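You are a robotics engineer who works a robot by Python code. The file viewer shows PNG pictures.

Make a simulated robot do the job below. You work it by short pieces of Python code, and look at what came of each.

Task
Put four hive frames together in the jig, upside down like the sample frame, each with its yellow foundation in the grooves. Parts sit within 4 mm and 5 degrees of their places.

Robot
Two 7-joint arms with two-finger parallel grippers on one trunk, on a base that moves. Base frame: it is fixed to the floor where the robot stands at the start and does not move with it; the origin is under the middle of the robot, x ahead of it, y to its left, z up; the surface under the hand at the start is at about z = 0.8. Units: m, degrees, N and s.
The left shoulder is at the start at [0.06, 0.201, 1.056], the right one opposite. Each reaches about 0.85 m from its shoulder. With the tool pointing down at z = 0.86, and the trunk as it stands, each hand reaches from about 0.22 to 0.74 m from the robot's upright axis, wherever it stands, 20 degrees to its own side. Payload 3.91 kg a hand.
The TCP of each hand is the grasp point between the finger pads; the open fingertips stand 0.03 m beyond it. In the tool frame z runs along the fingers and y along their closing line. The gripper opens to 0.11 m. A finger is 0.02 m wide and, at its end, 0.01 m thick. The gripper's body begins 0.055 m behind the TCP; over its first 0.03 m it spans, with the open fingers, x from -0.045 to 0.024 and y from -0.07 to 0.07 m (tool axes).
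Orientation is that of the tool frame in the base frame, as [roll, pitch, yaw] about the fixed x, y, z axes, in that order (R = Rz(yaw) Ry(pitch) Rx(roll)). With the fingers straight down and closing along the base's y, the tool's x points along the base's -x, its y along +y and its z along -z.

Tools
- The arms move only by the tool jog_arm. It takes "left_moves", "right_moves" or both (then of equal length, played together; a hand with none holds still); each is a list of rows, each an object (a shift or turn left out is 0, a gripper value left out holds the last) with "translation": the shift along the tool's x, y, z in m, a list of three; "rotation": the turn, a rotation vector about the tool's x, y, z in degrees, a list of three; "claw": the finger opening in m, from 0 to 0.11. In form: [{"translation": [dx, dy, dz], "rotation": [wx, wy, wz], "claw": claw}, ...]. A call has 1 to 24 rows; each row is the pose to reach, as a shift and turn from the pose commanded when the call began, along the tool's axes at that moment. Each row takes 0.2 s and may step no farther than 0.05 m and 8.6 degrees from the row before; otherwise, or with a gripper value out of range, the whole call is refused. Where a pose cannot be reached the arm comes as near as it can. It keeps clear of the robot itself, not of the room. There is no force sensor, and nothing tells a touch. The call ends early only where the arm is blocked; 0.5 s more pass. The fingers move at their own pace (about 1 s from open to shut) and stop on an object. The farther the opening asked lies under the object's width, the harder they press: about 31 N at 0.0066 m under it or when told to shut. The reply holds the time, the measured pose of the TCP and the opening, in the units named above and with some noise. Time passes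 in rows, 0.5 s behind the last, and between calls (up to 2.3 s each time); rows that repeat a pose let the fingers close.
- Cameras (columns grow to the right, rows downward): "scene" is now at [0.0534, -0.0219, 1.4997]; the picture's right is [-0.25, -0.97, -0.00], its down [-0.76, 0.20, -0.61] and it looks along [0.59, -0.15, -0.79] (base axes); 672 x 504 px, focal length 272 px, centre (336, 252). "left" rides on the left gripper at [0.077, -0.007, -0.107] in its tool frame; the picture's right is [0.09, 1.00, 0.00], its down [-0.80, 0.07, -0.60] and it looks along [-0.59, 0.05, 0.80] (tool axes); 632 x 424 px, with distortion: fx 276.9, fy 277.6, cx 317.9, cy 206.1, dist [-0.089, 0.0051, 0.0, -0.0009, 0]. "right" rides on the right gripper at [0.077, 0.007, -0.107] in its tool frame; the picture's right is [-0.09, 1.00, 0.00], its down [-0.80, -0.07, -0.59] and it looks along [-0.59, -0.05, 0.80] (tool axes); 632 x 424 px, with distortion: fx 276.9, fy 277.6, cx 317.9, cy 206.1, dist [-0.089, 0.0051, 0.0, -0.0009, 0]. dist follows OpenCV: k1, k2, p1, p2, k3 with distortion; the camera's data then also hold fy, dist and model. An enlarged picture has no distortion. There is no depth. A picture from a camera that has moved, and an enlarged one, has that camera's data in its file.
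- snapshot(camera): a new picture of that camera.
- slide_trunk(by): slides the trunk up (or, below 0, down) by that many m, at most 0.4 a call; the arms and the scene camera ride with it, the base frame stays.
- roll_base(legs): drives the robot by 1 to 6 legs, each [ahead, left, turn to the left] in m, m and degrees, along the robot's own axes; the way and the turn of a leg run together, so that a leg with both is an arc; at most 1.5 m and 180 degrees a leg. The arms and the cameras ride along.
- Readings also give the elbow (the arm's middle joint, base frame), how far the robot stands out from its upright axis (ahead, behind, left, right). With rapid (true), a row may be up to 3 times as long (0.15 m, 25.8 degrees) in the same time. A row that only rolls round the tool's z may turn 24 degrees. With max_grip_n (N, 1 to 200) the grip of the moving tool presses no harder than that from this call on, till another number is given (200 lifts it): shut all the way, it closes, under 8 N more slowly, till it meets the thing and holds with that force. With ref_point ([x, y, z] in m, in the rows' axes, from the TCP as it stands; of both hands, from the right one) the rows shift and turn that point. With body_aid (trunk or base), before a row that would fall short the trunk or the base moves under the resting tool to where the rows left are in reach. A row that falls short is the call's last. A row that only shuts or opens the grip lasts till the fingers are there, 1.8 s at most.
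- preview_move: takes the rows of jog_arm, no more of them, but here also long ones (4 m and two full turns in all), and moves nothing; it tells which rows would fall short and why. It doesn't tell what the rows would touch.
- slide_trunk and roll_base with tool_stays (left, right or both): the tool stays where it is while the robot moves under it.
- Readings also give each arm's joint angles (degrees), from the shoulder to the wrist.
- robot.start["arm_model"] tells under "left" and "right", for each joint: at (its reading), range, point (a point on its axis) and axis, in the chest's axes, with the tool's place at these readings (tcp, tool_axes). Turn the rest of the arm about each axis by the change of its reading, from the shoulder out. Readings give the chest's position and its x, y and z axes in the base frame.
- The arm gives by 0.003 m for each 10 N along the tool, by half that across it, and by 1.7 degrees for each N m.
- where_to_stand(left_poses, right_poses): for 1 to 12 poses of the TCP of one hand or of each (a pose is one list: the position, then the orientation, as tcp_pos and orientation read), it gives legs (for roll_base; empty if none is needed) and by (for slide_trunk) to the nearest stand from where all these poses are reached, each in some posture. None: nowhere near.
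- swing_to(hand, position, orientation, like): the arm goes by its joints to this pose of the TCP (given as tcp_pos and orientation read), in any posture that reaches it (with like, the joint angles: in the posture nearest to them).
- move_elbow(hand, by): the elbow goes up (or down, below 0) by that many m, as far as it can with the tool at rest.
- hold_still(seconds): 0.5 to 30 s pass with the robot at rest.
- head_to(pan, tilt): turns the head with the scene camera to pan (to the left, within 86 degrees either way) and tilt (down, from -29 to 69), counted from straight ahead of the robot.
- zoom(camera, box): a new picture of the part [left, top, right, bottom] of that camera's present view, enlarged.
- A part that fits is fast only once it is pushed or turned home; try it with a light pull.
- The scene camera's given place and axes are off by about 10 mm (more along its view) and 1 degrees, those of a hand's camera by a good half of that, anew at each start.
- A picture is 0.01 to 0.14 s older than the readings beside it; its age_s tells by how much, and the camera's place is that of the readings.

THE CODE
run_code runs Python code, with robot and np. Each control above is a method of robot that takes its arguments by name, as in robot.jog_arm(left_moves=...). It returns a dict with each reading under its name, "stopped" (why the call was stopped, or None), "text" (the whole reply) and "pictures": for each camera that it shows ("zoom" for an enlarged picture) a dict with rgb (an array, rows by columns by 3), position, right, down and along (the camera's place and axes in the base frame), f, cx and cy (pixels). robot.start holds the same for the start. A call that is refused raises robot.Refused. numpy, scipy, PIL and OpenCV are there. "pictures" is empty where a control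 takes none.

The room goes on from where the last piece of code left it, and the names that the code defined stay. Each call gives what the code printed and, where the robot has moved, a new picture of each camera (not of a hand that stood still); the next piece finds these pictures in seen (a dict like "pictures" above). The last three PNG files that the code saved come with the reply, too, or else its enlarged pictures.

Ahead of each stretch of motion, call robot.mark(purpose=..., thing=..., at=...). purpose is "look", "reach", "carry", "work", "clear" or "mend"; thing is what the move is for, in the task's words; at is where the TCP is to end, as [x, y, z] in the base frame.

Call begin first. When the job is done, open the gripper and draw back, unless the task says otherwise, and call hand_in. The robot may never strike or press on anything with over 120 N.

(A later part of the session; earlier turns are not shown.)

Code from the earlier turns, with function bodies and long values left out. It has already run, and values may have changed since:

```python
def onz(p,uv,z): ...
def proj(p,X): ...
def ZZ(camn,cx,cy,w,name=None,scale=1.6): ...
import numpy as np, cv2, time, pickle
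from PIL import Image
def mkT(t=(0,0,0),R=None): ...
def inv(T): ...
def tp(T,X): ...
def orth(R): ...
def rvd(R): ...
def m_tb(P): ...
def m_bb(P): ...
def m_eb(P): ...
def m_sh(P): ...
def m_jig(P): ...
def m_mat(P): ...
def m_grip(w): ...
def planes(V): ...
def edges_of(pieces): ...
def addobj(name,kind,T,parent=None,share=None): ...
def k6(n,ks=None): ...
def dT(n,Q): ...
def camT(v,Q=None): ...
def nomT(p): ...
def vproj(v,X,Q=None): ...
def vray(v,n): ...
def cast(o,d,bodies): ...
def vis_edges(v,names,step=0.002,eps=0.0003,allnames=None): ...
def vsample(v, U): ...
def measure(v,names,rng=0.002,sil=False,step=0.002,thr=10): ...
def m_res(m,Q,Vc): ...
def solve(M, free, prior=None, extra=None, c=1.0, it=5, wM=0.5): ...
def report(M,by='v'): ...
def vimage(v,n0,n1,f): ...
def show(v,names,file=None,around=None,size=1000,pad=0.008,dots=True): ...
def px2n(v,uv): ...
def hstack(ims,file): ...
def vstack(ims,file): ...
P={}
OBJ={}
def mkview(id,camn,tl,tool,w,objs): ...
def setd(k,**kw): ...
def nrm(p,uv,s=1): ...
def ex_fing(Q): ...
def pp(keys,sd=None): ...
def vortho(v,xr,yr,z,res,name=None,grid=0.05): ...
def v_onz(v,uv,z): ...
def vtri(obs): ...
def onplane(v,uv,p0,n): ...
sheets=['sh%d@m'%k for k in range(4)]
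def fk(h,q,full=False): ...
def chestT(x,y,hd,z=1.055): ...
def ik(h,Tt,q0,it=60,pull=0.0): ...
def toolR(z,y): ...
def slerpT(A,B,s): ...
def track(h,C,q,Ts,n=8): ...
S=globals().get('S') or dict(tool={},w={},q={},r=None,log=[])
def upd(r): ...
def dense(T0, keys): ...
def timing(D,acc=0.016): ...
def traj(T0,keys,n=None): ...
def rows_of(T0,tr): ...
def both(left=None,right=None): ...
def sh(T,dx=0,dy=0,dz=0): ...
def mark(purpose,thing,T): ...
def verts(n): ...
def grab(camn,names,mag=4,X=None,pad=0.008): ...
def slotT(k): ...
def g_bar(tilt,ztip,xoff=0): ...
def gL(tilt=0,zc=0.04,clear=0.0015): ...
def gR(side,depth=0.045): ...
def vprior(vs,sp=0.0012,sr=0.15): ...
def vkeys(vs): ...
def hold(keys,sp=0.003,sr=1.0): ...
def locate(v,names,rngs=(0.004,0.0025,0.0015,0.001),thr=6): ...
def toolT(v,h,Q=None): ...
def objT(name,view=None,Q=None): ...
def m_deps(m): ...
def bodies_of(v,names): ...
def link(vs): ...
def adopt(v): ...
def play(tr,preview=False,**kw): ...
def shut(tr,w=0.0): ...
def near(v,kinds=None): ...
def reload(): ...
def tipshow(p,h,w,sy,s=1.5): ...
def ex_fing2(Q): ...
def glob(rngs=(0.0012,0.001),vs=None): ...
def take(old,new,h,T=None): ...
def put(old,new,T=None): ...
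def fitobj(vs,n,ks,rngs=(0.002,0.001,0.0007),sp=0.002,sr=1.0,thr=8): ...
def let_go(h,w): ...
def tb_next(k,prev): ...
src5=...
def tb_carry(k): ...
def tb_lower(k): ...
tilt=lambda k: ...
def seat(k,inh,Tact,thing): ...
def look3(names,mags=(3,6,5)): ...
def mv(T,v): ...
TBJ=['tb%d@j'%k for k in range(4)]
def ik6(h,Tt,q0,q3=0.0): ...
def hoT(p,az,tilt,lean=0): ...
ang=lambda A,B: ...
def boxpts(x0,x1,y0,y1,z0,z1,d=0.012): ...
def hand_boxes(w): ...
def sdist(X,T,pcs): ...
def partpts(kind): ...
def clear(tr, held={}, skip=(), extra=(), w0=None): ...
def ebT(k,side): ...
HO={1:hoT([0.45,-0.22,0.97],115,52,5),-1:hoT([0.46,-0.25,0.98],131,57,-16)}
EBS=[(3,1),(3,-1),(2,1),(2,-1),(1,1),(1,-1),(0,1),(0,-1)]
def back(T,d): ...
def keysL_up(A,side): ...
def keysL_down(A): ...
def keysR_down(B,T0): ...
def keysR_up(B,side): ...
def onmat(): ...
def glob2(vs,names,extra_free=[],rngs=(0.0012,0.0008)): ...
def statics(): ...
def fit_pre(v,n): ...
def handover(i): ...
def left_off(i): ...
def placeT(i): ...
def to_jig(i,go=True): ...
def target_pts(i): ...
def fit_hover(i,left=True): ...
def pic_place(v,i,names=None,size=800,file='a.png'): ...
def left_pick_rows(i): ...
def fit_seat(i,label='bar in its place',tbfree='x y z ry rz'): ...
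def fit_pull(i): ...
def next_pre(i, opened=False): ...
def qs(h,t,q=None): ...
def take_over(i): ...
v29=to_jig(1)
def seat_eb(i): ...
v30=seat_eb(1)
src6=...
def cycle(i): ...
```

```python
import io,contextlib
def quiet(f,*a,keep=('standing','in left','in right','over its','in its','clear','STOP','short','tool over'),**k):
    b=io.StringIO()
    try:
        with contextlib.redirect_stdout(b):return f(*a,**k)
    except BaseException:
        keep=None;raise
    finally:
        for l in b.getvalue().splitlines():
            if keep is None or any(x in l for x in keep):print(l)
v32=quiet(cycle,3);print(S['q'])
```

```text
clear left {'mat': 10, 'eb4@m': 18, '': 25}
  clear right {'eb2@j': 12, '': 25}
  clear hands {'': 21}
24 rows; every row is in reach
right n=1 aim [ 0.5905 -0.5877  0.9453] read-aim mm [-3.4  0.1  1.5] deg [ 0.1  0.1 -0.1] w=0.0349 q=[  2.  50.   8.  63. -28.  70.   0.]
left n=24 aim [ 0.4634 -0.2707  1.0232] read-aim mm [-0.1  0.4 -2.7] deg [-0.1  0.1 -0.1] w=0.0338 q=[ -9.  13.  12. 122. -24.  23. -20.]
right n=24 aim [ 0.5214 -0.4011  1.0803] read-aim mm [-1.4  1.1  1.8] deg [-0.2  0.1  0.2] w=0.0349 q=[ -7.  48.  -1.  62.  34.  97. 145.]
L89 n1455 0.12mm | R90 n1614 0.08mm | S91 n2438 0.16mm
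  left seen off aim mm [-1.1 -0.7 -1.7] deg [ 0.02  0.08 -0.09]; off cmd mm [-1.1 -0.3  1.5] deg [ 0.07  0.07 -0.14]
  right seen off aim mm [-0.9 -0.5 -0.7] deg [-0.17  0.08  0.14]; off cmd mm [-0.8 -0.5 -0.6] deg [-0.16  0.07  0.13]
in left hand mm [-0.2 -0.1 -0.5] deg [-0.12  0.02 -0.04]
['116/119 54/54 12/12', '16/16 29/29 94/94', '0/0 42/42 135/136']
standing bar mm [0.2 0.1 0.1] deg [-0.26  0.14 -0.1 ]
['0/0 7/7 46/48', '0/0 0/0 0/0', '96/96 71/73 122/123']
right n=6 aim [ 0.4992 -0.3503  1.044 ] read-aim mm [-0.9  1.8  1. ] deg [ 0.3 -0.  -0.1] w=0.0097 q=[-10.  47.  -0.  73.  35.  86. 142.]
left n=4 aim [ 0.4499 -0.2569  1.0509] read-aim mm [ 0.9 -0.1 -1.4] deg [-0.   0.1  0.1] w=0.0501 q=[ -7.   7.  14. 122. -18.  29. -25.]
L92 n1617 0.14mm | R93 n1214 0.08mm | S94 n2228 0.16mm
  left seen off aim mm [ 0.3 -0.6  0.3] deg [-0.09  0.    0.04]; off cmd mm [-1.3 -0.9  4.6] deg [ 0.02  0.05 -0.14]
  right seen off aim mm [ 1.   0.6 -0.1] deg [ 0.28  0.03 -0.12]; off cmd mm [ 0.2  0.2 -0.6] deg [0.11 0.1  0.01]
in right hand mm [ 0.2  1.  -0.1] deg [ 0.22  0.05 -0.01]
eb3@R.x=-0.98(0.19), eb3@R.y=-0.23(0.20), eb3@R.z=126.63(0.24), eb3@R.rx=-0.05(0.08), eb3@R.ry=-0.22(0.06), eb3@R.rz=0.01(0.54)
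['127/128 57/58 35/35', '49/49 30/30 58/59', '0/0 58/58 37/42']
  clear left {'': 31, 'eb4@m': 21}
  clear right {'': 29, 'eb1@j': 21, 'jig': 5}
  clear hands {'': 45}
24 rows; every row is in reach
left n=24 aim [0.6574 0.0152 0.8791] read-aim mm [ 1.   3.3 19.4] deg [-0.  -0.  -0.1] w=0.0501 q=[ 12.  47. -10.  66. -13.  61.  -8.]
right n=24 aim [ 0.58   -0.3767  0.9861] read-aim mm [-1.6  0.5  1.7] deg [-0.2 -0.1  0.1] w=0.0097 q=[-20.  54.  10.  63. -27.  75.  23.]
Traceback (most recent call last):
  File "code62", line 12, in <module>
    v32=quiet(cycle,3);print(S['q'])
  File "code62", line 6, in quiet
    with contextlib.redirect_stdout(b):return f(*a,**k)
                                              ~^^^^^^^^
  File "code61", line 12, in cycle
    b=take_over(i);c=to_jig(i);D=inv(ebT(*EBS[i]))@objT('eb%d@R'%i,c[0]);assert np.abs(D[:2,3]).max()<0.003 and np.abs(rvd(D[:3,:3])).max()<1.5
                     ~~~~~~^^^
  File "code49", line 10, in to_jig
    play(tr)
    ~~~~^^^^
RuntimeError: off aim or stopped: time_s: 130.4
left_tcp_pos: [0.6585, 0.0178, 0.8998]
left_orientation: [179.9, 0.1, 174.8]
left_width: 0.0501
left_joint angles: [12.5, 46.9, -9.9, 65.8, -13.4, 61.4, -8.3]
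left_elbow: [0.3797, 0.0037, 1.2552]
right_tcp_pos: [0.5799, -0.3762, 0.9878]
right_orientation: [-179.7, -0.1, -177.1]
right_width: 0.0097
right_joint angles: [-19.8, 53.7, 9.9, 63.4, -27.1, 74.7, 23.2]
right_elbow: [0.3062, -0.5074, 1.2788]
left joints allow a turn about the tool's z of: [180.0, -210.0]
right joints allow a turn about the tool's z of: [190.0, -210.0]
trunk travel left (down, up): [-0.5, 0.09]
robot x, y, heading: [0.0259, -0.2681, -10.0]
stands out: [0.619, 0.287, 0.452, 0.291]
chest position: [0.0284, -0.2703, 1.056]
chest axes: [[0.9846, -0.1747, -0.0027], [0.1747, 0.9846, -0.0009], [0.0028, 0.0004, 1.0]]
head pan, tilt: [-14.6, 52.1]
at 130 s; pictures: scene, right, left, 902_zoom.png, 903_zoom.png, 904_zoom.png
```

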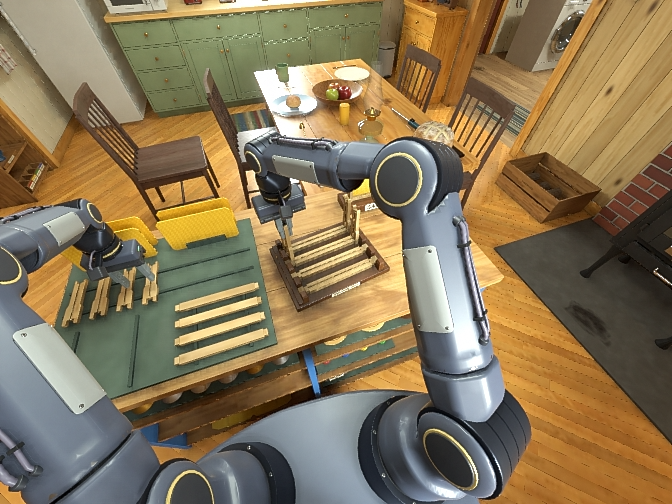

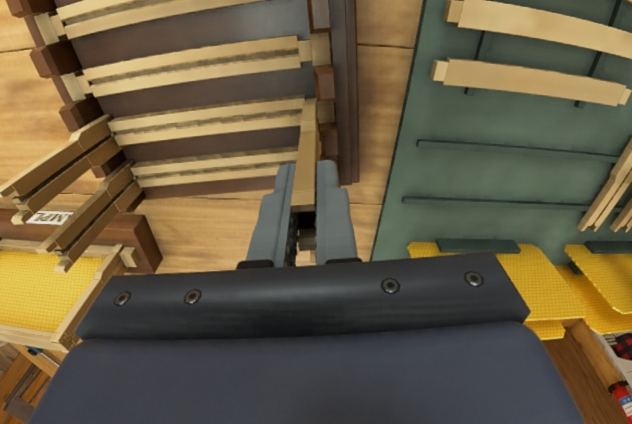

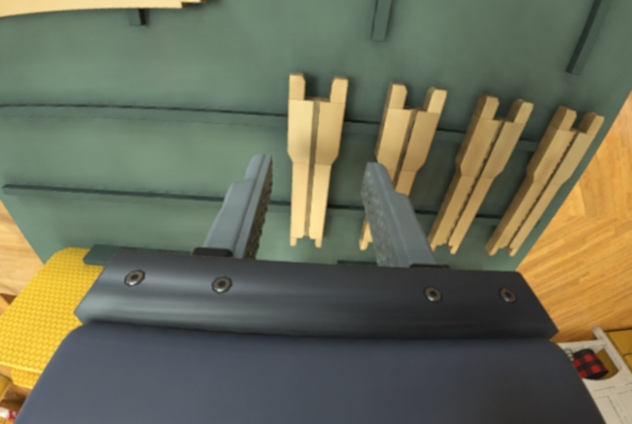

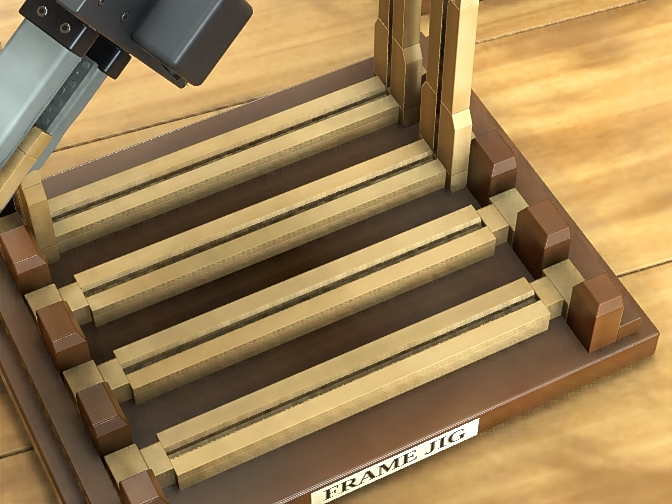

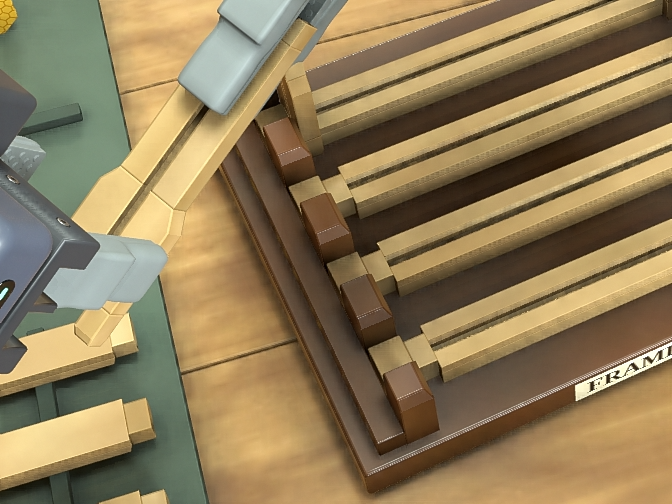

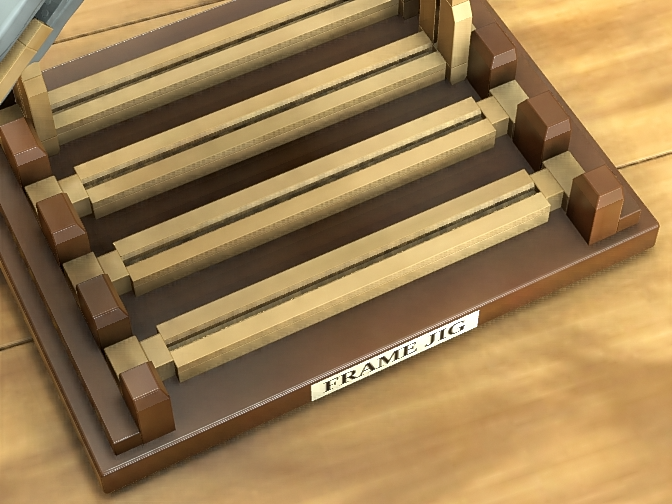

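```python
for h in('left','right'):
    print(h,[float('%.1e'%np.abs(D[:3,:3].T@D[:3,:3]-np.eye(3)).max()) for D,T,w in S['obs'][h]][-14:],np.abs(S['D'][h][:3,:3].T@S['D'][h][:3,:3]-np.eye(3)).max())
print([(n,float('%.1e'%np.abs(o['R0'].T@o['R0']-np.eye(3)).max())) for n,o in OBJ.items() if np.abs(o['R0'].T@o['R0']-np.eye(3)).max()>1e-7])
print({h:np.abs(T[:3,:3].T@T[:3,:3]-np.eye(3)).max() for h,T in S['tool'].items()})
```

```text
left [3.4e-11, 8.4e-09, 8.4e-09, 4.6e-08, 1.4e-07, 5.3e-07, 3.1e-06, 9.2e-06, 3.4e-05, 0.00018, 0.00054, 0.0021, 0.012, 0.035] 0.1228234077761764
right [0.0, 4.7e-15, 1.9e-14, 4.3e-14, 1.3e-11, 3.8e-11, 8.1e-11, 8.7e-10, 2.6e-09, 5.1e-09, 1.1e-07, 3.2e-07] 6.921501625178905e-07
[]
{'left': np.float64(6.661338147750939e-16), 'right': np.float64(4.6629367034256575e-15)}
at 130 s; pictures: none, as the robot has not moved
```

```python
src5=src5.replace("S['D'][h]=S['D'][h]@Dn[h]","S['D'][h]=ON(S['D'][h]@ON(Dn[h]))").replace("return C0@mkT(x[:3],RV(x[3:]))@S['D'][h]","return ON(C0@mkT(x[:3],RV(x[3:]))@S['D'][h])")+"\ndef ON(T): return mkT(T[:3,3],orth(T[:3,:3]))\n"
reload();exec(src6)
S['D']['right']=ON(S['D']['right']);S['obs']['right']=[(ON(D),T,w) for D,T,w in S['obs']['right']]
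rebase('left')
c=fit_hover(3);rebase('left')
D=inv(ebT(*EBS[3]))@objT('eb3@R',c[0]);assert np.abs(D[:2,3]).max()<0.003
v32=seat_eb(3);pic_place(v32,3,size=600)
```

```text
R96 n773 0.13mm | S97 n2315 0.17mm | L95 n856 0.04mm
  right seen off aim mm [0.2 0.8 0. ] deg [-0.1  -0.07  0.07]; off cmd mm [0.2 0.7 0. ] deg [-0.09 -0.07  0.06]
  left seen off aim mm [ 1.4 -0.7  0.6] deg [ 0.01 -0.05 -0.07]; off cmd mm [ 0.3 -0.1  0.1] deg [ 0.   -0.01 -0.01]
bar over its place mm [-0.5  0.3 39.1] deg [ 0.07 -0.17  0.09]
['45/49 29/30 50/58', '90/90 37/38 47/53']
right n=6 aim [ 0.5801 -0.3766  0.9456] read-aim mm [-2.5  0.7  2.7] deg [-0.1  0.   0.1] w=0.0097 q=[-19.  56.   9.  66. -28.  70.  24.]
left n=6 aim [0.6574 0.0152 0.8491] read-aim mm [-1.6  1.3 -1.3] deg [-0.   0.   0.2] w=0.0337 q=[ 14.  51. -10.  67. -13.  56.  -8.]
R98 n699 0.10mm | S99 n2181 0.15mm
bar in its place mm [-0.5 -0.8  0.8] deg [-0.01 -0.06 -0.02]
  slip in hand mm [-0.2 -0.7  0.9] deg [-0.03  0.02 -0.03]
  top bar mm [-0.1 -0.   0. ] deg [0.  0.  0.1]
  tool over aim mm [-0.2  0.5  1.4] ['35/36 30/30 52/58', '46/46 34/34 45/53'] ['83/91 76/79 0/0', '77/84 84/90 86/86']
at 132 s; pictures: scene, right, left, a.png
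```

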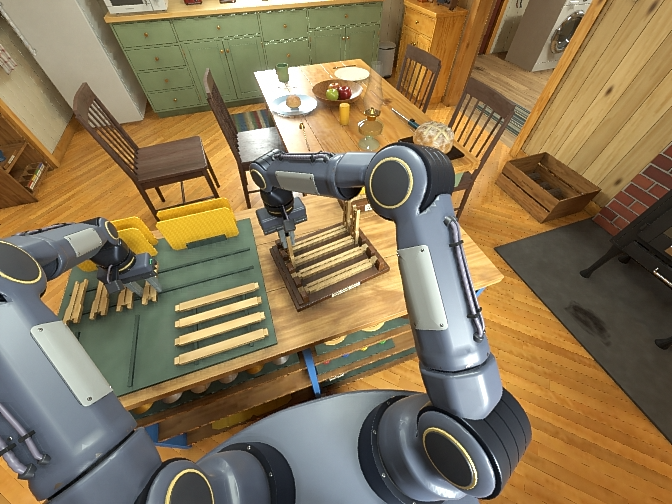

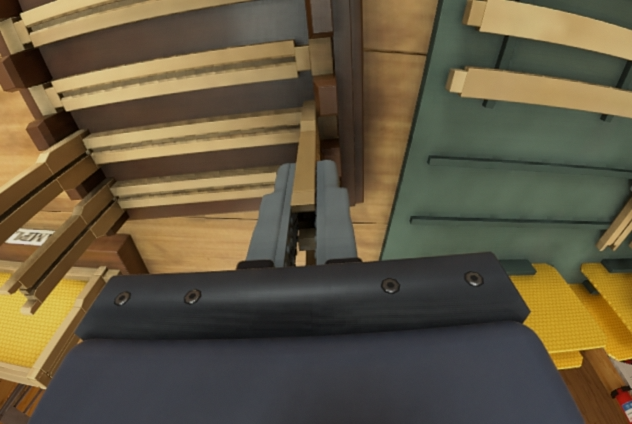

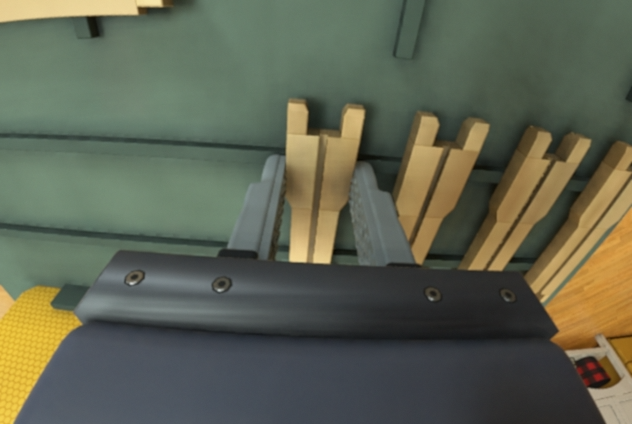

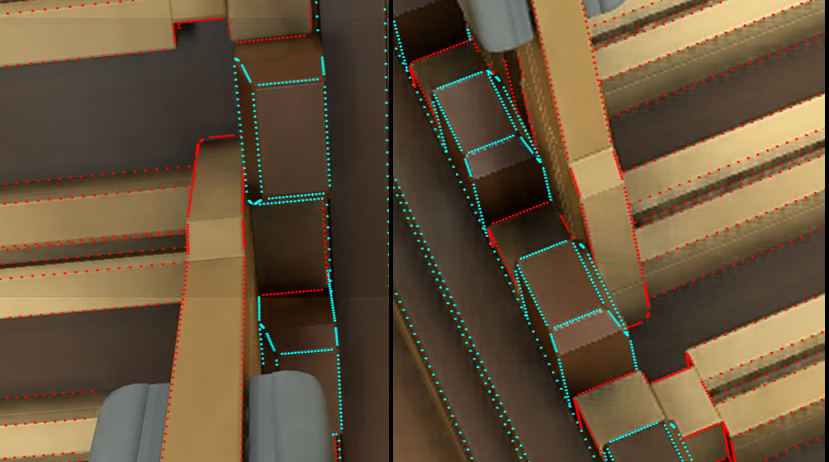

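```python
v33=quiet(cycle,4);print(S['q'])
```

```text
clear left {'mat': 17, 'eb5@m': 24, '': 44}
  clear right {'eb3@j': 12, '': 26}
  clear hands {'': 21}
in left hand mm [ 0.5 -0.2 -0. ] deg [-0.38  0.11 -0.47]
standing bar mm [ 0.   0.  -0.1] deg [ 0.02 -0.06  0.15]
in right hand mm [ 0.3  0.3 -0.2] deg [ 0.02 -0.1   0.07]
  clear left {'': 31, 'eb5@m': 21}
  clear right {'': 40, 'eb2@j': 19, 'jig': 5}
  clear hands {'': 50}
bar over its place mm [-0.1  0.1 38.6] deg [ 0.01 -0.02 -0.09]
bar in its place mm [0.5 0.1 0.5] deg [-0.03 -0.26 -0.13]
  tool over aim mm [0.1 0.1 1.5] ['58/58 37/38 60/60', '97/97 52/60 37/42'] ['0/0 51/53 87/87', '127/129 86/90 79/86']
{'left': array([ 22.5,  52.1,  -5.4,  60.7, -15.7,  59.1, -13.4]), 'right': array([  4.7,  42. ,   9.8,  77.4, -29.4,  65. ,   3.5])}
at 145 s; pictures: scene, right, left, a.png
```

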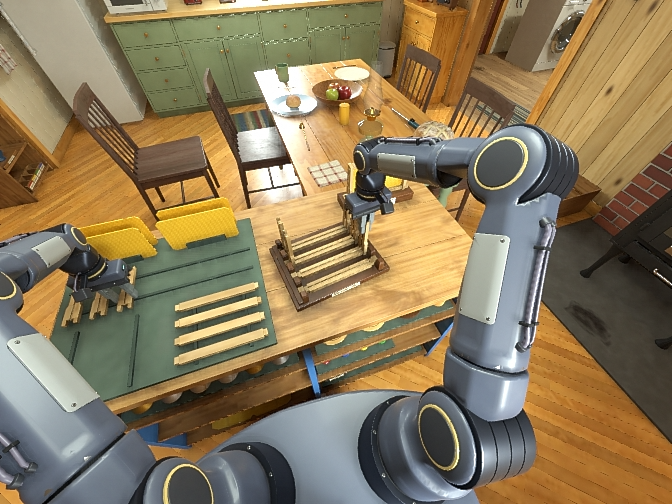

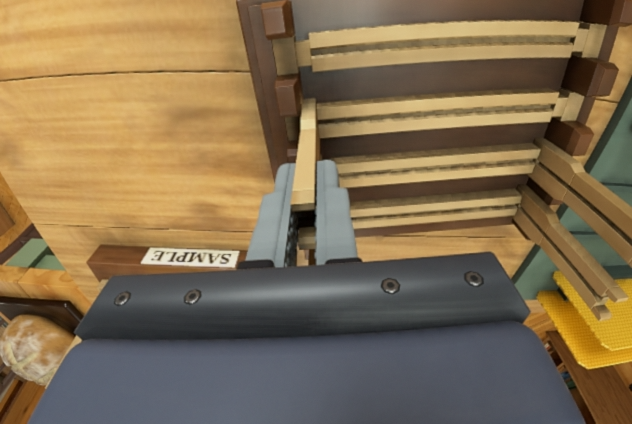

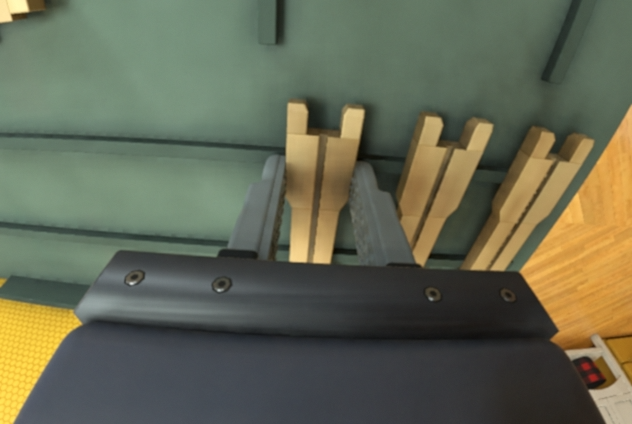

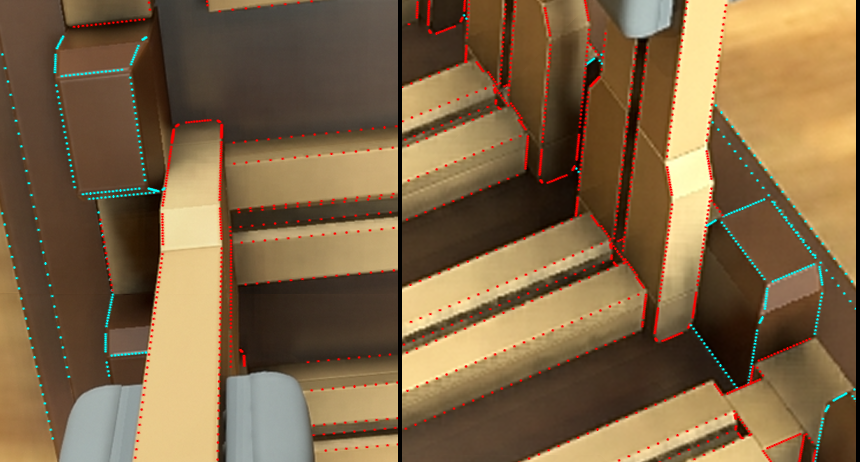

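```python
v34=quiet(cycle,5);print(S['q'])
```

```text
clear left {'mat': 10, 'eb6@m': 19, '': 28}
  clear right {'eb4@j': 12, '': 25}
  clear hands {'': 21}
in left hand mm [ 0.1 -0.1 -0. ] deg [-0.23  0.2   0.13]
standing bar mm [ 0.3 -0.2  0. ] deg [-0.03  0.08 -0.28]
in right hand mm [ 0.2  0.3 -0. ] deg [-0.1   0.03  0.11]
  clear left {'': 25, 'eb6@m': 21}
  clear right {'': 27, 'eb3@j': 20, 'jig': 6}
  clear hands {'': 47}
bar over its place mm [-0.3 -0.3 38.6] deg [ 0.02 -0.1  -0.04]
bar in its place mm [-0.  -0.5  0.8] deg [-0.03 -0.29 -0.12]
  tool over aim mm [0.1 0.5 1.6] ['38/42 30/30 50/58', '49/52 32/32 46/50'] ['84/93 78/80 0/0', '85/87 81/90 82/86']
{'left': array([ 27.1,  55.4,  -8.7,  50.4, -10.9,  64.2, -22.4]), 'right': array([-17.4,  48.6,  11.7,  80.9, -30.5,  63.7,  29.9])}
at 164 s; pictures: scene, right, left, a.png
```

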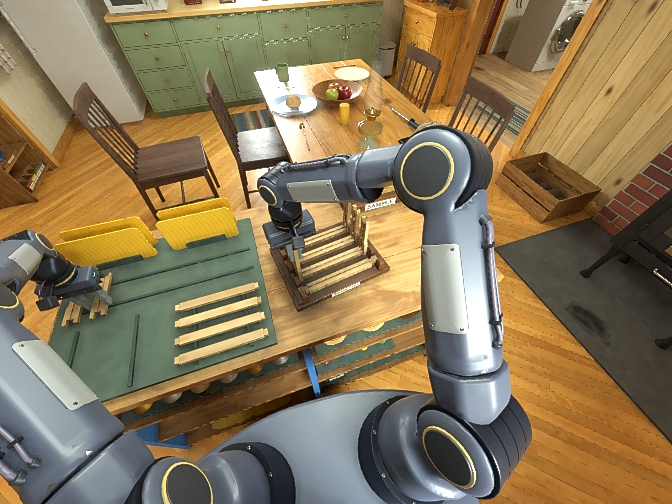

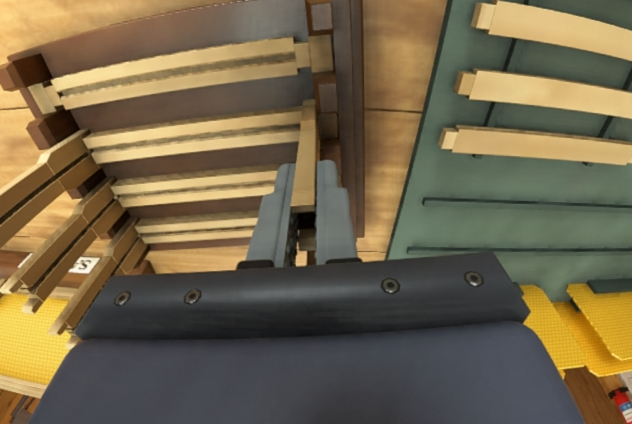

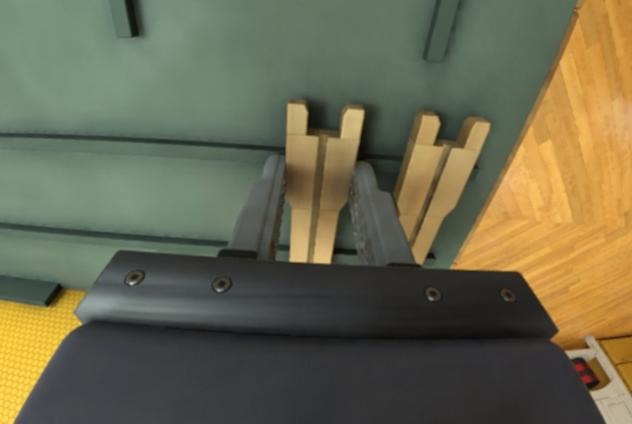

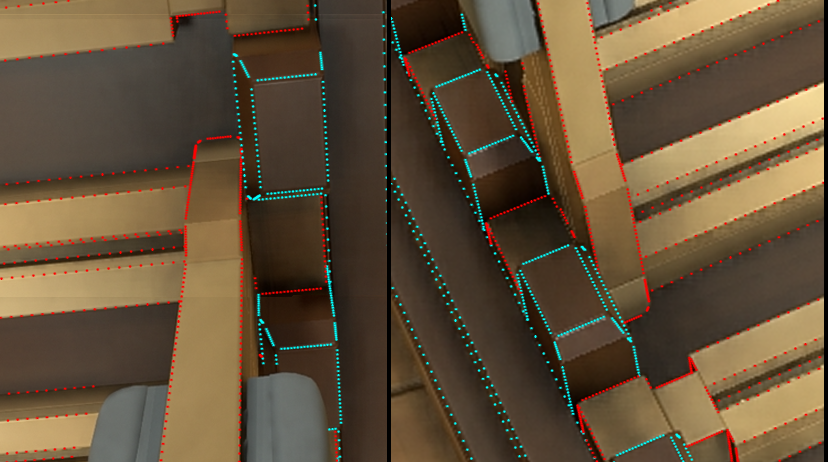

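```python
def to_jig(i):
    B=placeT(i);n='eb%d@R'%i;keys=keysR_down(B,None)
    if i==6:
        M_=stT(S['tool']['right'],keys[0]['T'],0.5);keys=[dict(T=sh(M_,dx=-0.015),r=0.1)]+keys
    tr=both(left=keysL_down(objT('eb%d@m'%(i+1))@gL()) if i<7 else None,right=keys)
    clear(tr,{'right':('eb',objT(n))},dmin=14);r=play(tr,True)
    assert 'every row is in reach' in r['text']
    mark('carry','end bar %d'%(i+1),B)
    play(tr)
    return fit_hover(i)
v35=quiet(cycle,6);print(S['q'])
```

```text
clear left {'mat': 17, '': 25}
  clear right {'eb5@j': 12, '': 25}
  clear hands {'': 21}
in left hand mm [ 0.1 -0.1  0.3] deg [-0.2   0.1  -0.09]
standing bar mm [ 0.3  0.3 -0.2] deg [ 0.07  0.03 -0.13]
in right hand mm [ 0.3 -0.   0.2] deg [-0.05 -0.1  -0.11]
  clear left {'': 31, 'eb7@m': 21}
  clear right {'': 29, 'eb4@j': 19, 'jig': 5}
  clear hands {'': 51}
bar over its place mm [ 0.4  0.3 39.3] deg [ 0.07 -0.1  -0.09]
bar in its place mm [0.5 0.7 1. ] deg [-0.12 -0.03 -0.  ]
  tool over aim mm [-0.4  0.7  2. ] ['58/58 37/37 60/60', '98/98 59/59 42/43'] ['0/0 52/53 82/82', '129/130 90/90 71/75']
{'left': array([ 34.5,  60.7,  -4.8,  35.8, -12.3,  71.5, -28.5]), 'right': array([  7.7,  34.3,  11.2,  90.7, -30.9,  59.8,   5.5])}
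at 178 s; pictures: scene, right, left, a.png
```

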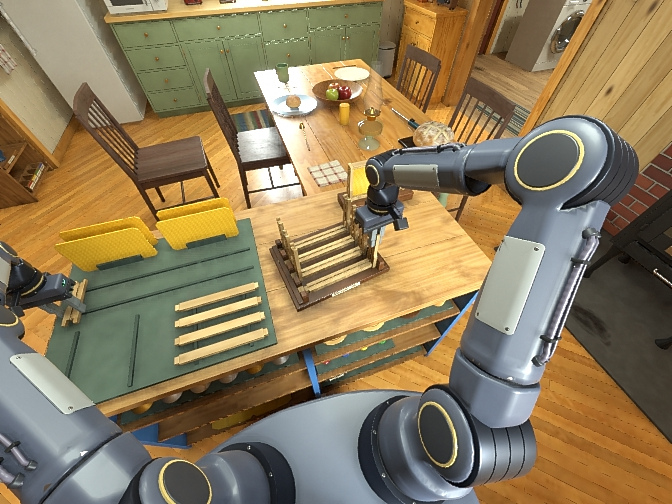

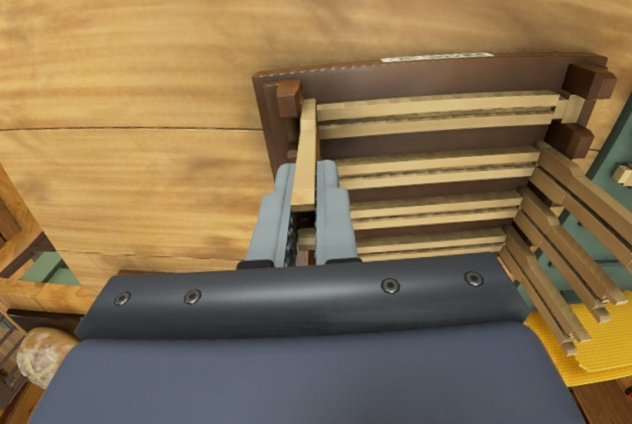

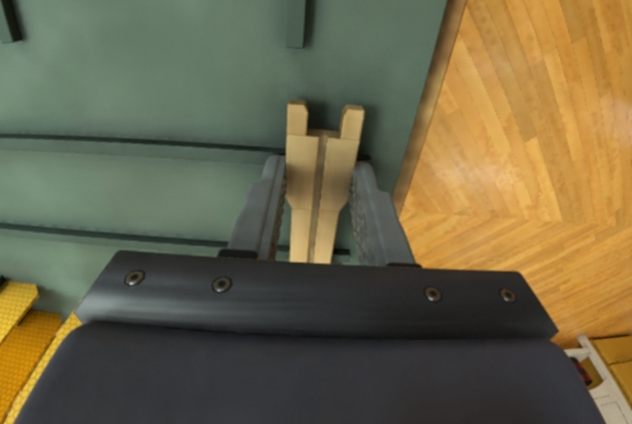

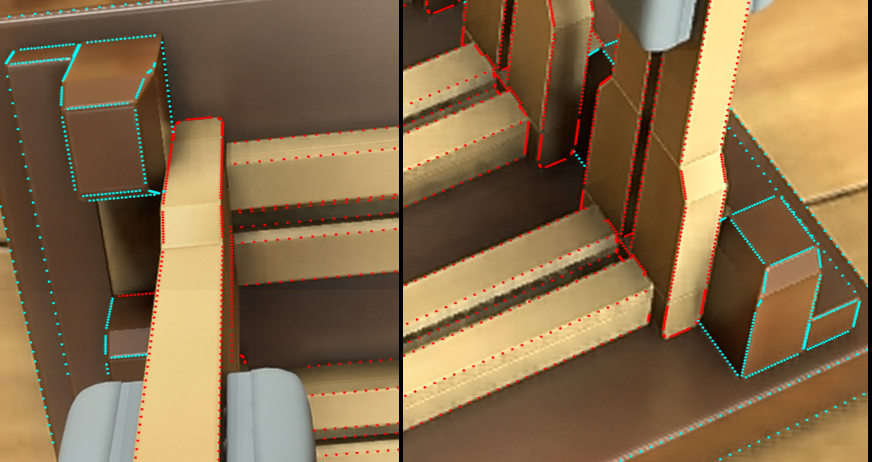

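```python
def shT(k): return objT('tb%d@j'%k)@mkT([0,0,P['tb.H']-P['tb.gd']])
def gS(sg,depth=0.03,tilt=0,xoff=0):
    t=np.radians(tilt);z=np.array([np.sin(t),0,-np.cos(t)]);return mkT(np.array([xoff,0,P['sh.H']-depth])-0.03*z,toolR(z,[0,sg,0]))
C3=chestT(0.055,-0.07,-70,1.135);Cn=chestT(0.0275,-0.2695,-10,1.055);ride=C3@inv(Cn)
for sg in(1,-1):
    print('sg',sg,'camera side',(shT(3)@gS(sg))[:3,0].round(1))
    A=sh(objT('sh0@m')@gS(sg),dz=0.08);pre=inv(ride)@A;Hl=back(HO[-1]@gL(),0.035)
    o=track('left',Cn,[-16,6,4,122,-15,29,-27],[pre],20);q=o[-1][0];print(' pre',pre[:3,3].round(3),q.round(0),round(o[0][1],4),round(ang(Hl,pre)))
    for n,k in(('sh0@m',3),('sh1@m',2),('sh2@m',1),('sh3@m',0)):
        A=objT(n)@gS(sg);B=shT(k)@gS(sg);o=track('left',C3,q,[sh(A,dz=.06),A,sh(A,dz=.04),sh(B,dz=.16),B,sh(B,dz=.06)]);q=o[-1][0]
        print(' ',n,o[1][0].round(0),o[3][0].round(0),o[4][0].round(0),round(max(e for _,e in o),4))
OBS=mkT([0.31,-0.5,1.118],toolR([0.643,0.03,-0.766],[-0.05,1,0]));preR=inv(ride)@OBS
o=track('right',Cn,S['q']['right'],[preR],20);print(preR[:3,3].round(3),o[0][0].round(0),o[0][1],ang(preR,ebT(0,-1)@gR(-1)))
```

```text
sg 1 camera side [-0.  1.  0.]
 pre [0.466 0.322 0.935] [ 39.  34. -29.  68.   7.  64. -89.] 0.0 44
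  sh0@m [ 42.  41. -27.  71.  10.  54. -90.] [  1.  45. -31.  48.   3.  83. -40.] [  6.  55. -29.  59.   5.  61. -41.] 0.0001
  sh1@m [ 47.  48. -25.  55.  10.  62. -90.] [ -6.  41. -30.  60.   0.  78. -34.] [  0.  52. -28.  70.   3.  56. -36.] 0.0001
  sh2@m [  72.   43.  -26.   60.   20.   61. -121.] [-11.  37. -26.  68.  -5.  74. -27.] [ -4.  49. -24.  78.  -2.  52. -28.] 0.0001
  sh3@m [  76.   51.  -22.   41.   17.   70. -115.] [-14.  34. -20.  75.  -9.  72. -18.] [ -7.  47. -19.  84.  -8.  49. -19.] 0.0001
sg -1 camera side [ 0. -1.  0.]
 pre [0.466 0.322 0.935] [ 108.   62.   97.   90.  -81.   96. -172.] 0.2821 151
  sh0@m [ 122.   33.   81.  101.  -92.   45. -172.] [  46.   64.   94.   64.  -90.  110. -172.] [  53.   80.   92.   70. -104.   99. -172.] 0.3405
  sh1@m [  54.   32.   -7.   99.  -95.    6. -172.] [ -21.   57.  -78.   60. -140.  -85.  -55.] [ -16.   68.  -70.   70. -133.  -66.  -60.] 0.3885
  sh2@m [  59.   52.  -59.   60. -131.  -69. -133.] [ -31.   57.  -81.   68. -140.  -83.  -53.] [ -24.   68.  -71.   78. -131.  -64.  -59.] 0.0001
  sh3@m [  66.   58.  -58.   41. -130.  -76. -125.] [ -40.   58.  -83.   75. -139.  -81.  -50.] [ -32.   69.  -72.   84. -129.  -62.  -57.] 0.0001
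[ 0.527 -0.264  1.038] [ -0.  43.  41.  93. -28.  35. -26.] 1.454642068126791e-06 71.19167261513903
at 178 s; pictures: none, as the robot has not moved
```

```python
preL=inv(ride)@sh(objT('sh0@m')@gS(1),dz=0.08)
def to_jig(i):
    B=placeT(i);n='eb%d@R'%i
    tr=both(left=[dict(T=preL,claw=0.03)],right=keysR_down(B,None))
    tr['left']=traj(S['tool']['left'],[dict(T=preL,claw=0.03)],18)
    clear(tr,{'right':('eb',objT(n))},dmin=14);r=play(tr,True)
    assert 'every row is in reach' in r['text']
    mark('carry','end bar %d'%(i+1),B)
    play(tr)
    return fit_hover(i)
v36=quiet(cycle,7);print(S['q'])
```

```text
clear left {'mat': 11, '': 37}
  clear right {'eb6@j': 12, '': 25}
  clear hands {'': 21}
in left hand mm [ 0.1 -0.1  0.5] deg [-0.17 -0.02 -0.09]
standing bar mm [-0.   0.  -0.2] deg [-0.1   0.03 -0.38]
in right hand mm [0.2 0.1 0.5] deg [-0.13  0.04  0.17]
  clear left {'': 94}
  clear right {'': 25, 'eb5@j': 21, 'jig': 6}
  clear hands {'': 50}
bar over its place mm [-1.3 -0.4 38.4] deg [-0.11  0.07 -0.22]
bar in its place mm [ 0.2 -0.4  1.4] deg [ 0.1  -0.22  0.08]
  tool over aim mm [ 0.3 -0.1  1.8] ['45/45 30/30 52/58', '56/57 31/31 40/50'] ['87/94 79/80 0/0', '84/87 90/90 79/84']
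{'left': array([ 48.9,  31.3, -12.5,  68.7,  -3.9,  63.2, -82.5]), 'right': array([-16.3,  42.1,  13.9,  93.7, -32.3,  59.1,  34.7])}
at 196 s; pictures: scene, right, left, a.png
```

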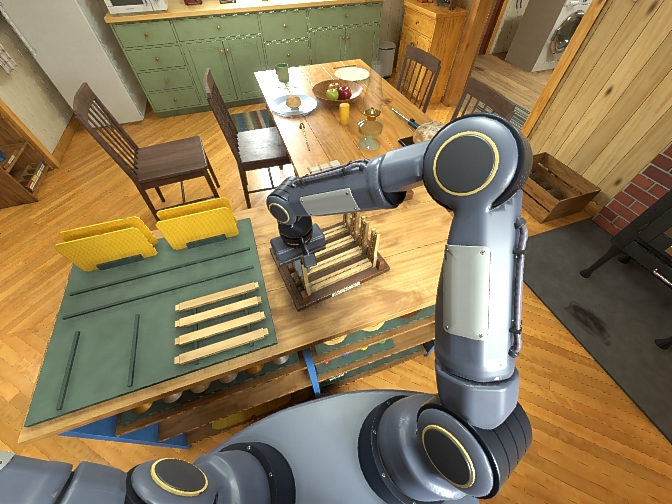

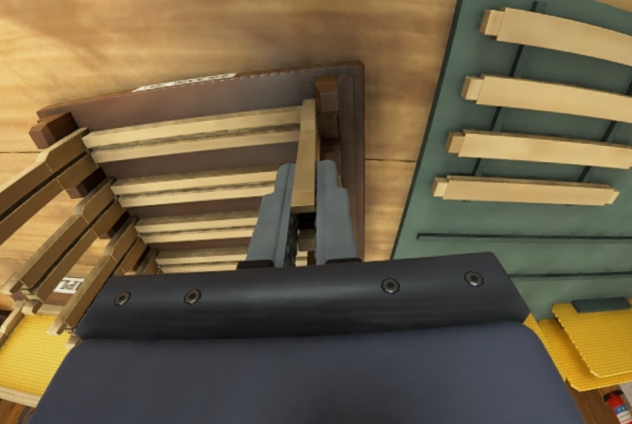

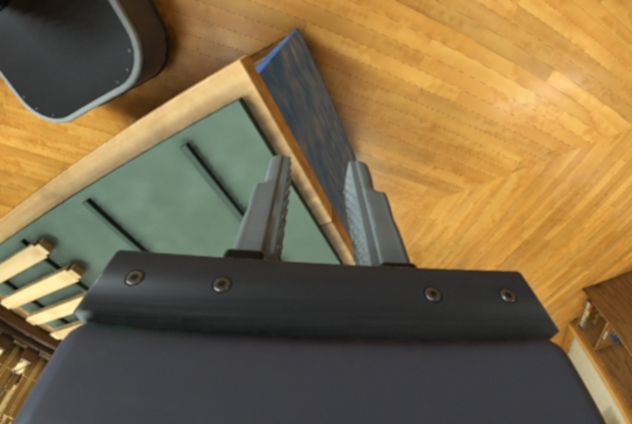

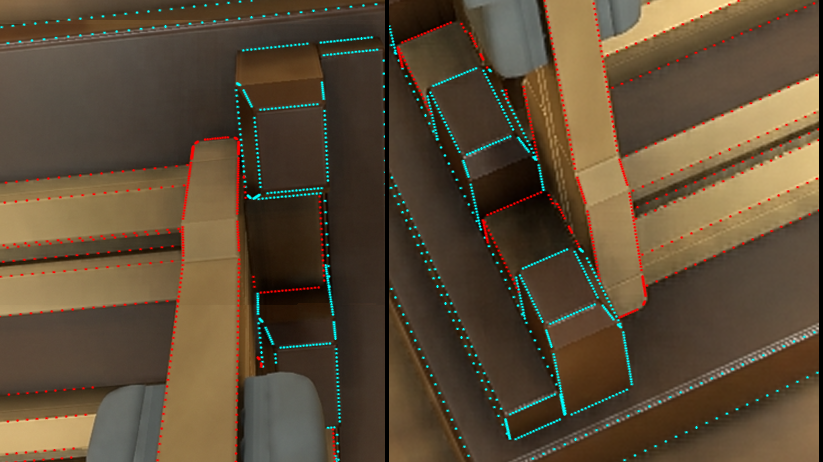

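```python
pb_=ZZ('left',150,75,310,'a.png',2)
Tl=nomT(pb_)@dT('left',P);pbc=dict(pb_,position=Tl[:3,3],right=Tl[:3,0],down=Tl[:3,1],along=Tl[:3,2])
im=cv2.resize(np.asarray(pb_['rgb'],np.uint8),None,fx=2,fy=2,interpolation=cv2.INTER_CUBIC);im=np.clip(im*1.5,0,255).astype(np.uint8)
Cb=chestT(0.026,-0.268,-10,0)
for z,col in((0.0,(255,0,0)),(0.2,(0,255,0)),(0.3,(0,255,255))):
    for r_ in(0.3,):
        for q in proj(pbc,tp(Cb,[[r_*np.cos(a),r_*np.sin(a),z] for a in np.radians(np.arange(0,120,3))]))*2:cv2.circle(im,tuple(q.round().astype(int)),2,col,-1)
Image.fromarray(im).save('a.png');print(S['r']['stands out'])
```

```text
Traceback (most recent call last):
  File "code70", line 2, in <module>
    pb_=ZZ('left',150,75,310,'a.png',2)
  File "code8", line 5, in ZZ
    p=robot.zoom(camera=camn,box=[int(cx-w/2),int(cy-h/2),int(cx+w/2),int(cy+h/2)])['pictures']['zoom']; p['cam']=camn
      ~~~~~~~~~~^^^^^^^^^^^^^^^^^^^^^^^^^^^^^^^^^^^^^^^^^^^^^^^^^^^^^^^^^^^^^^^^^^^
Refused: -5 is not a number from 0 to 632
at 196 s; pictures: none, as the robot has not moved
```

```python
pb_=ZZ('left',155,105,310,'a.png',2)
Tl=nomT(pb_)@dT('left',P);pbc=dict(pb_,position=Tl[:3,3],right=Tl[:3,0],down=Tl[:3,1],along=Tl[:3,2])
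im=cv2.resize(np.asarray(pb_['rgb'],np.uint8),None,fx=2,fy=2,interpolation=cv2.INTER_CUBIC);im=np.clip(im*1.5,0,255).astype(np.uint8)
Cb=chestT(0.026,-0.268,-10,0)
for z,col in((0.0,(255,0,0)),(0.2,(0,255,0)),(0.3,(0,255,255))):
    for r_ in(0.3,):
        for q in proj(pbc,tp(Cb,[[r_*np.cos(a),r_*np.sin(a),z] for a in np.radians(np.arange(0,120,3))]))*2:cv2.circle(im,tuple(q.round().astype(int)),2,col,-1)
Image.fromarray(im).save('a.png');print(S['r']['stands out'])
```

```text
[0.515, 0.287, 0.722, 0.293]
at 196 s; pictures: a.png
```

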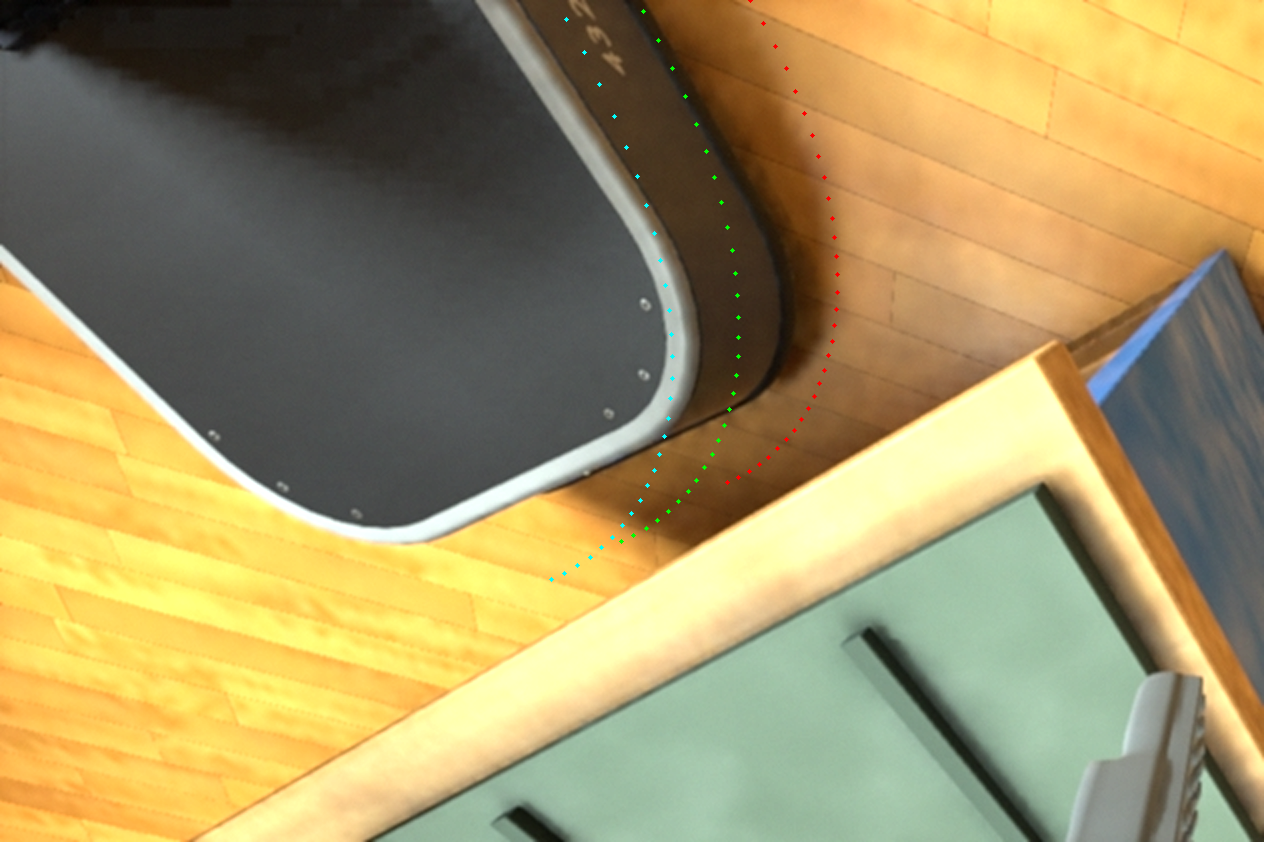

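```python
top=np.array([[0,258],[120,378],[230,478],[310,524],[390,541],[440,534],[560,487],[660,437],[692,395],[697,320],[680,250],[640,180],[520,5]])/2
for z in(0.2,0.25,0.3):
    X=tp(inv(Cb),onz(pbc,top,z));print(z,X[:,:2].round(3).tolist())
print('low',tp(inv(Cb),onz(pbc,np.array([[560,488],[740,405],[780,365],[791,300],[770,225],[640,5]])/2,0.05))[:,:2].round(3).tolist())
print('table corner',onz(pbc,np.array([[1040,352],[200,838]])/2,0.8).round(3),'foot',onz(pbc,np.array([[1224,250]])/2,0).round(3))
```

```text
0.2 [[-0.045, -0.287], [0.045, -0.292], [0.133, -0.287], [0.187, -0.26], [0.225, -0.204], [0.236, -0.154], [0.242, -0.014], [0.24, 0.104], [0.223, 0.155], [0.179, 0.199], [0.136, 0.222], [0.09, 0.226], [-0.016, 0.222]]
0.25 [[-0.027, -0.229], [0.057, -0.233], [0.141, -0.229], [0.192, -0.203], [0.227, -0.151], [0.238, -0.104], [0.243, 0.028], [0.241, 0.138], [0.225, 0.186], [0.184, 0.228], [0.143, 0.249], [0.1, 0.253], [0.001, 0.249]]
0.3 [[-0.009, -0.171], [0.07, -0.175], [0.148, -0.171], [0.196, -0.147], [0.229, -0.098], [0.239, -0.054], [0.244, 0.069], [0.242, 0.173], [0.227, 0.218], [0.188, 0.257], [0.15, 0.277], [0.11, 0.281], [0.017, 0.277]]
low [[0.24, -0.14], [0.241, 0.099], [0.225, 0.162], [0.183, 0.209], [0.127, 0.231], [-0.031, 0.231]]
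table corner [[ 0.398  0.295  0.8  ]
 [ 0.369 -0.043  0.8  ]] foot [[0.419 0.286 0.   ]]
at 196 s; pictures: none, as the robot has not moved
```

```python
put('eb7@R','eb7@j',ebT(0,-1));T=S['tool']['right']
tr={'right':let_go('right',0.11)+traj(T,[dict(T=sh(T,dz=0.075),rin=0.015,rout=0.04,v=0.035),dict(T=preR)])}
tr['right'][0]=(T,0.035);tr['right'][4]=(tr['right'][4][0],0.11)
clear(tr);r=play(tr,True);assert 'every row is in reach' in r['text']
mark('clear','end bar 8',preR)
play(tr)
EBJ=['eb%d@j'%i for i in range(8)]
def fit_standing(v,names=None,ks='x y rx ry rz'):
    for w in v:locate(w,['jig']+TBJ+onmat())
    fr={n:(ks,0.0005,1.0) for n in (names or EBJ)};fr.update({n:('x y rz',0.0005,0.2) for n in TBJ})
    joint(v,['jig']+onmat(),fr,rngs=(0.003,0.002,0.0012,0.0008))
    for i,n in enumerate(EBJ):
        D=inv(ebT(*EBS[i]))@objT(n);print(n,EBS[i],(D[:3,3]*1000).round(1),rvd(D[:3,:3]).round(1),[cover(w,n) for w in v])
v37=link([grab('scene',EBJ+['jig']+sheets,6)]);fit_standing(v37)
show(v37[0],EBJ+TBJ,'a.png',size=1000);
```

```text
clear right {'eb7@j': 12, '': 25, 'eb5@j': 19}
  clear hands {'': 271}
15 rows; every row is in reach
right n=15 aim [ 0.5274 -0.2637  1.038 ] read-aim mm [-0.4  0.2  1.4] deg [ 0.1 -0.   0. ] w=0.1098 q=[ -0.  43.  41.  93. -28.  35. -26.]
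S143 n3087 0.15mm
eb0@j (3, 1) [ 0.3  0.7 -0. ] [-0.1 -0.1  0. ] ['92/95 73/73 35/122']
eb1@j (3, -1) [ 0.2  0.2 -0.1] [ 0.2 -0.1 -0.2] ['31/33 30/30 42/93']
eb2@j (2, 1) [-0.3  0.2  0.1] [-0.2  0.2  0.1] ['94/96 73/73 115/123']
eb3@j (2, -1) [ 0.   0.1 -0.1] [ 0.1 -0.   0.2] ['27/27 29/29 93/95']
eb4@j (1, 1) [-0.  -0.2  0. ] [-0.1  0.2 -0.3] ['95/97 73/73 125/125']
eb5@j (1, -1) [ 0.2  0.3 -0.2] [ 0.   0.  -0.1] ['28/30 25/26 92/96']
eb6@j (0, 1) [-0.2  0.2 -0.2] [-0.   0.1 -0.5] ['96/96 70/73 114/127']
eb7@j (0, -1) [ 0.  -0.1  0. ] [-0.   0.1  0.1] ['51/55 41/41 103/104']
at 200 s; pictures: scene, right, a.png
```

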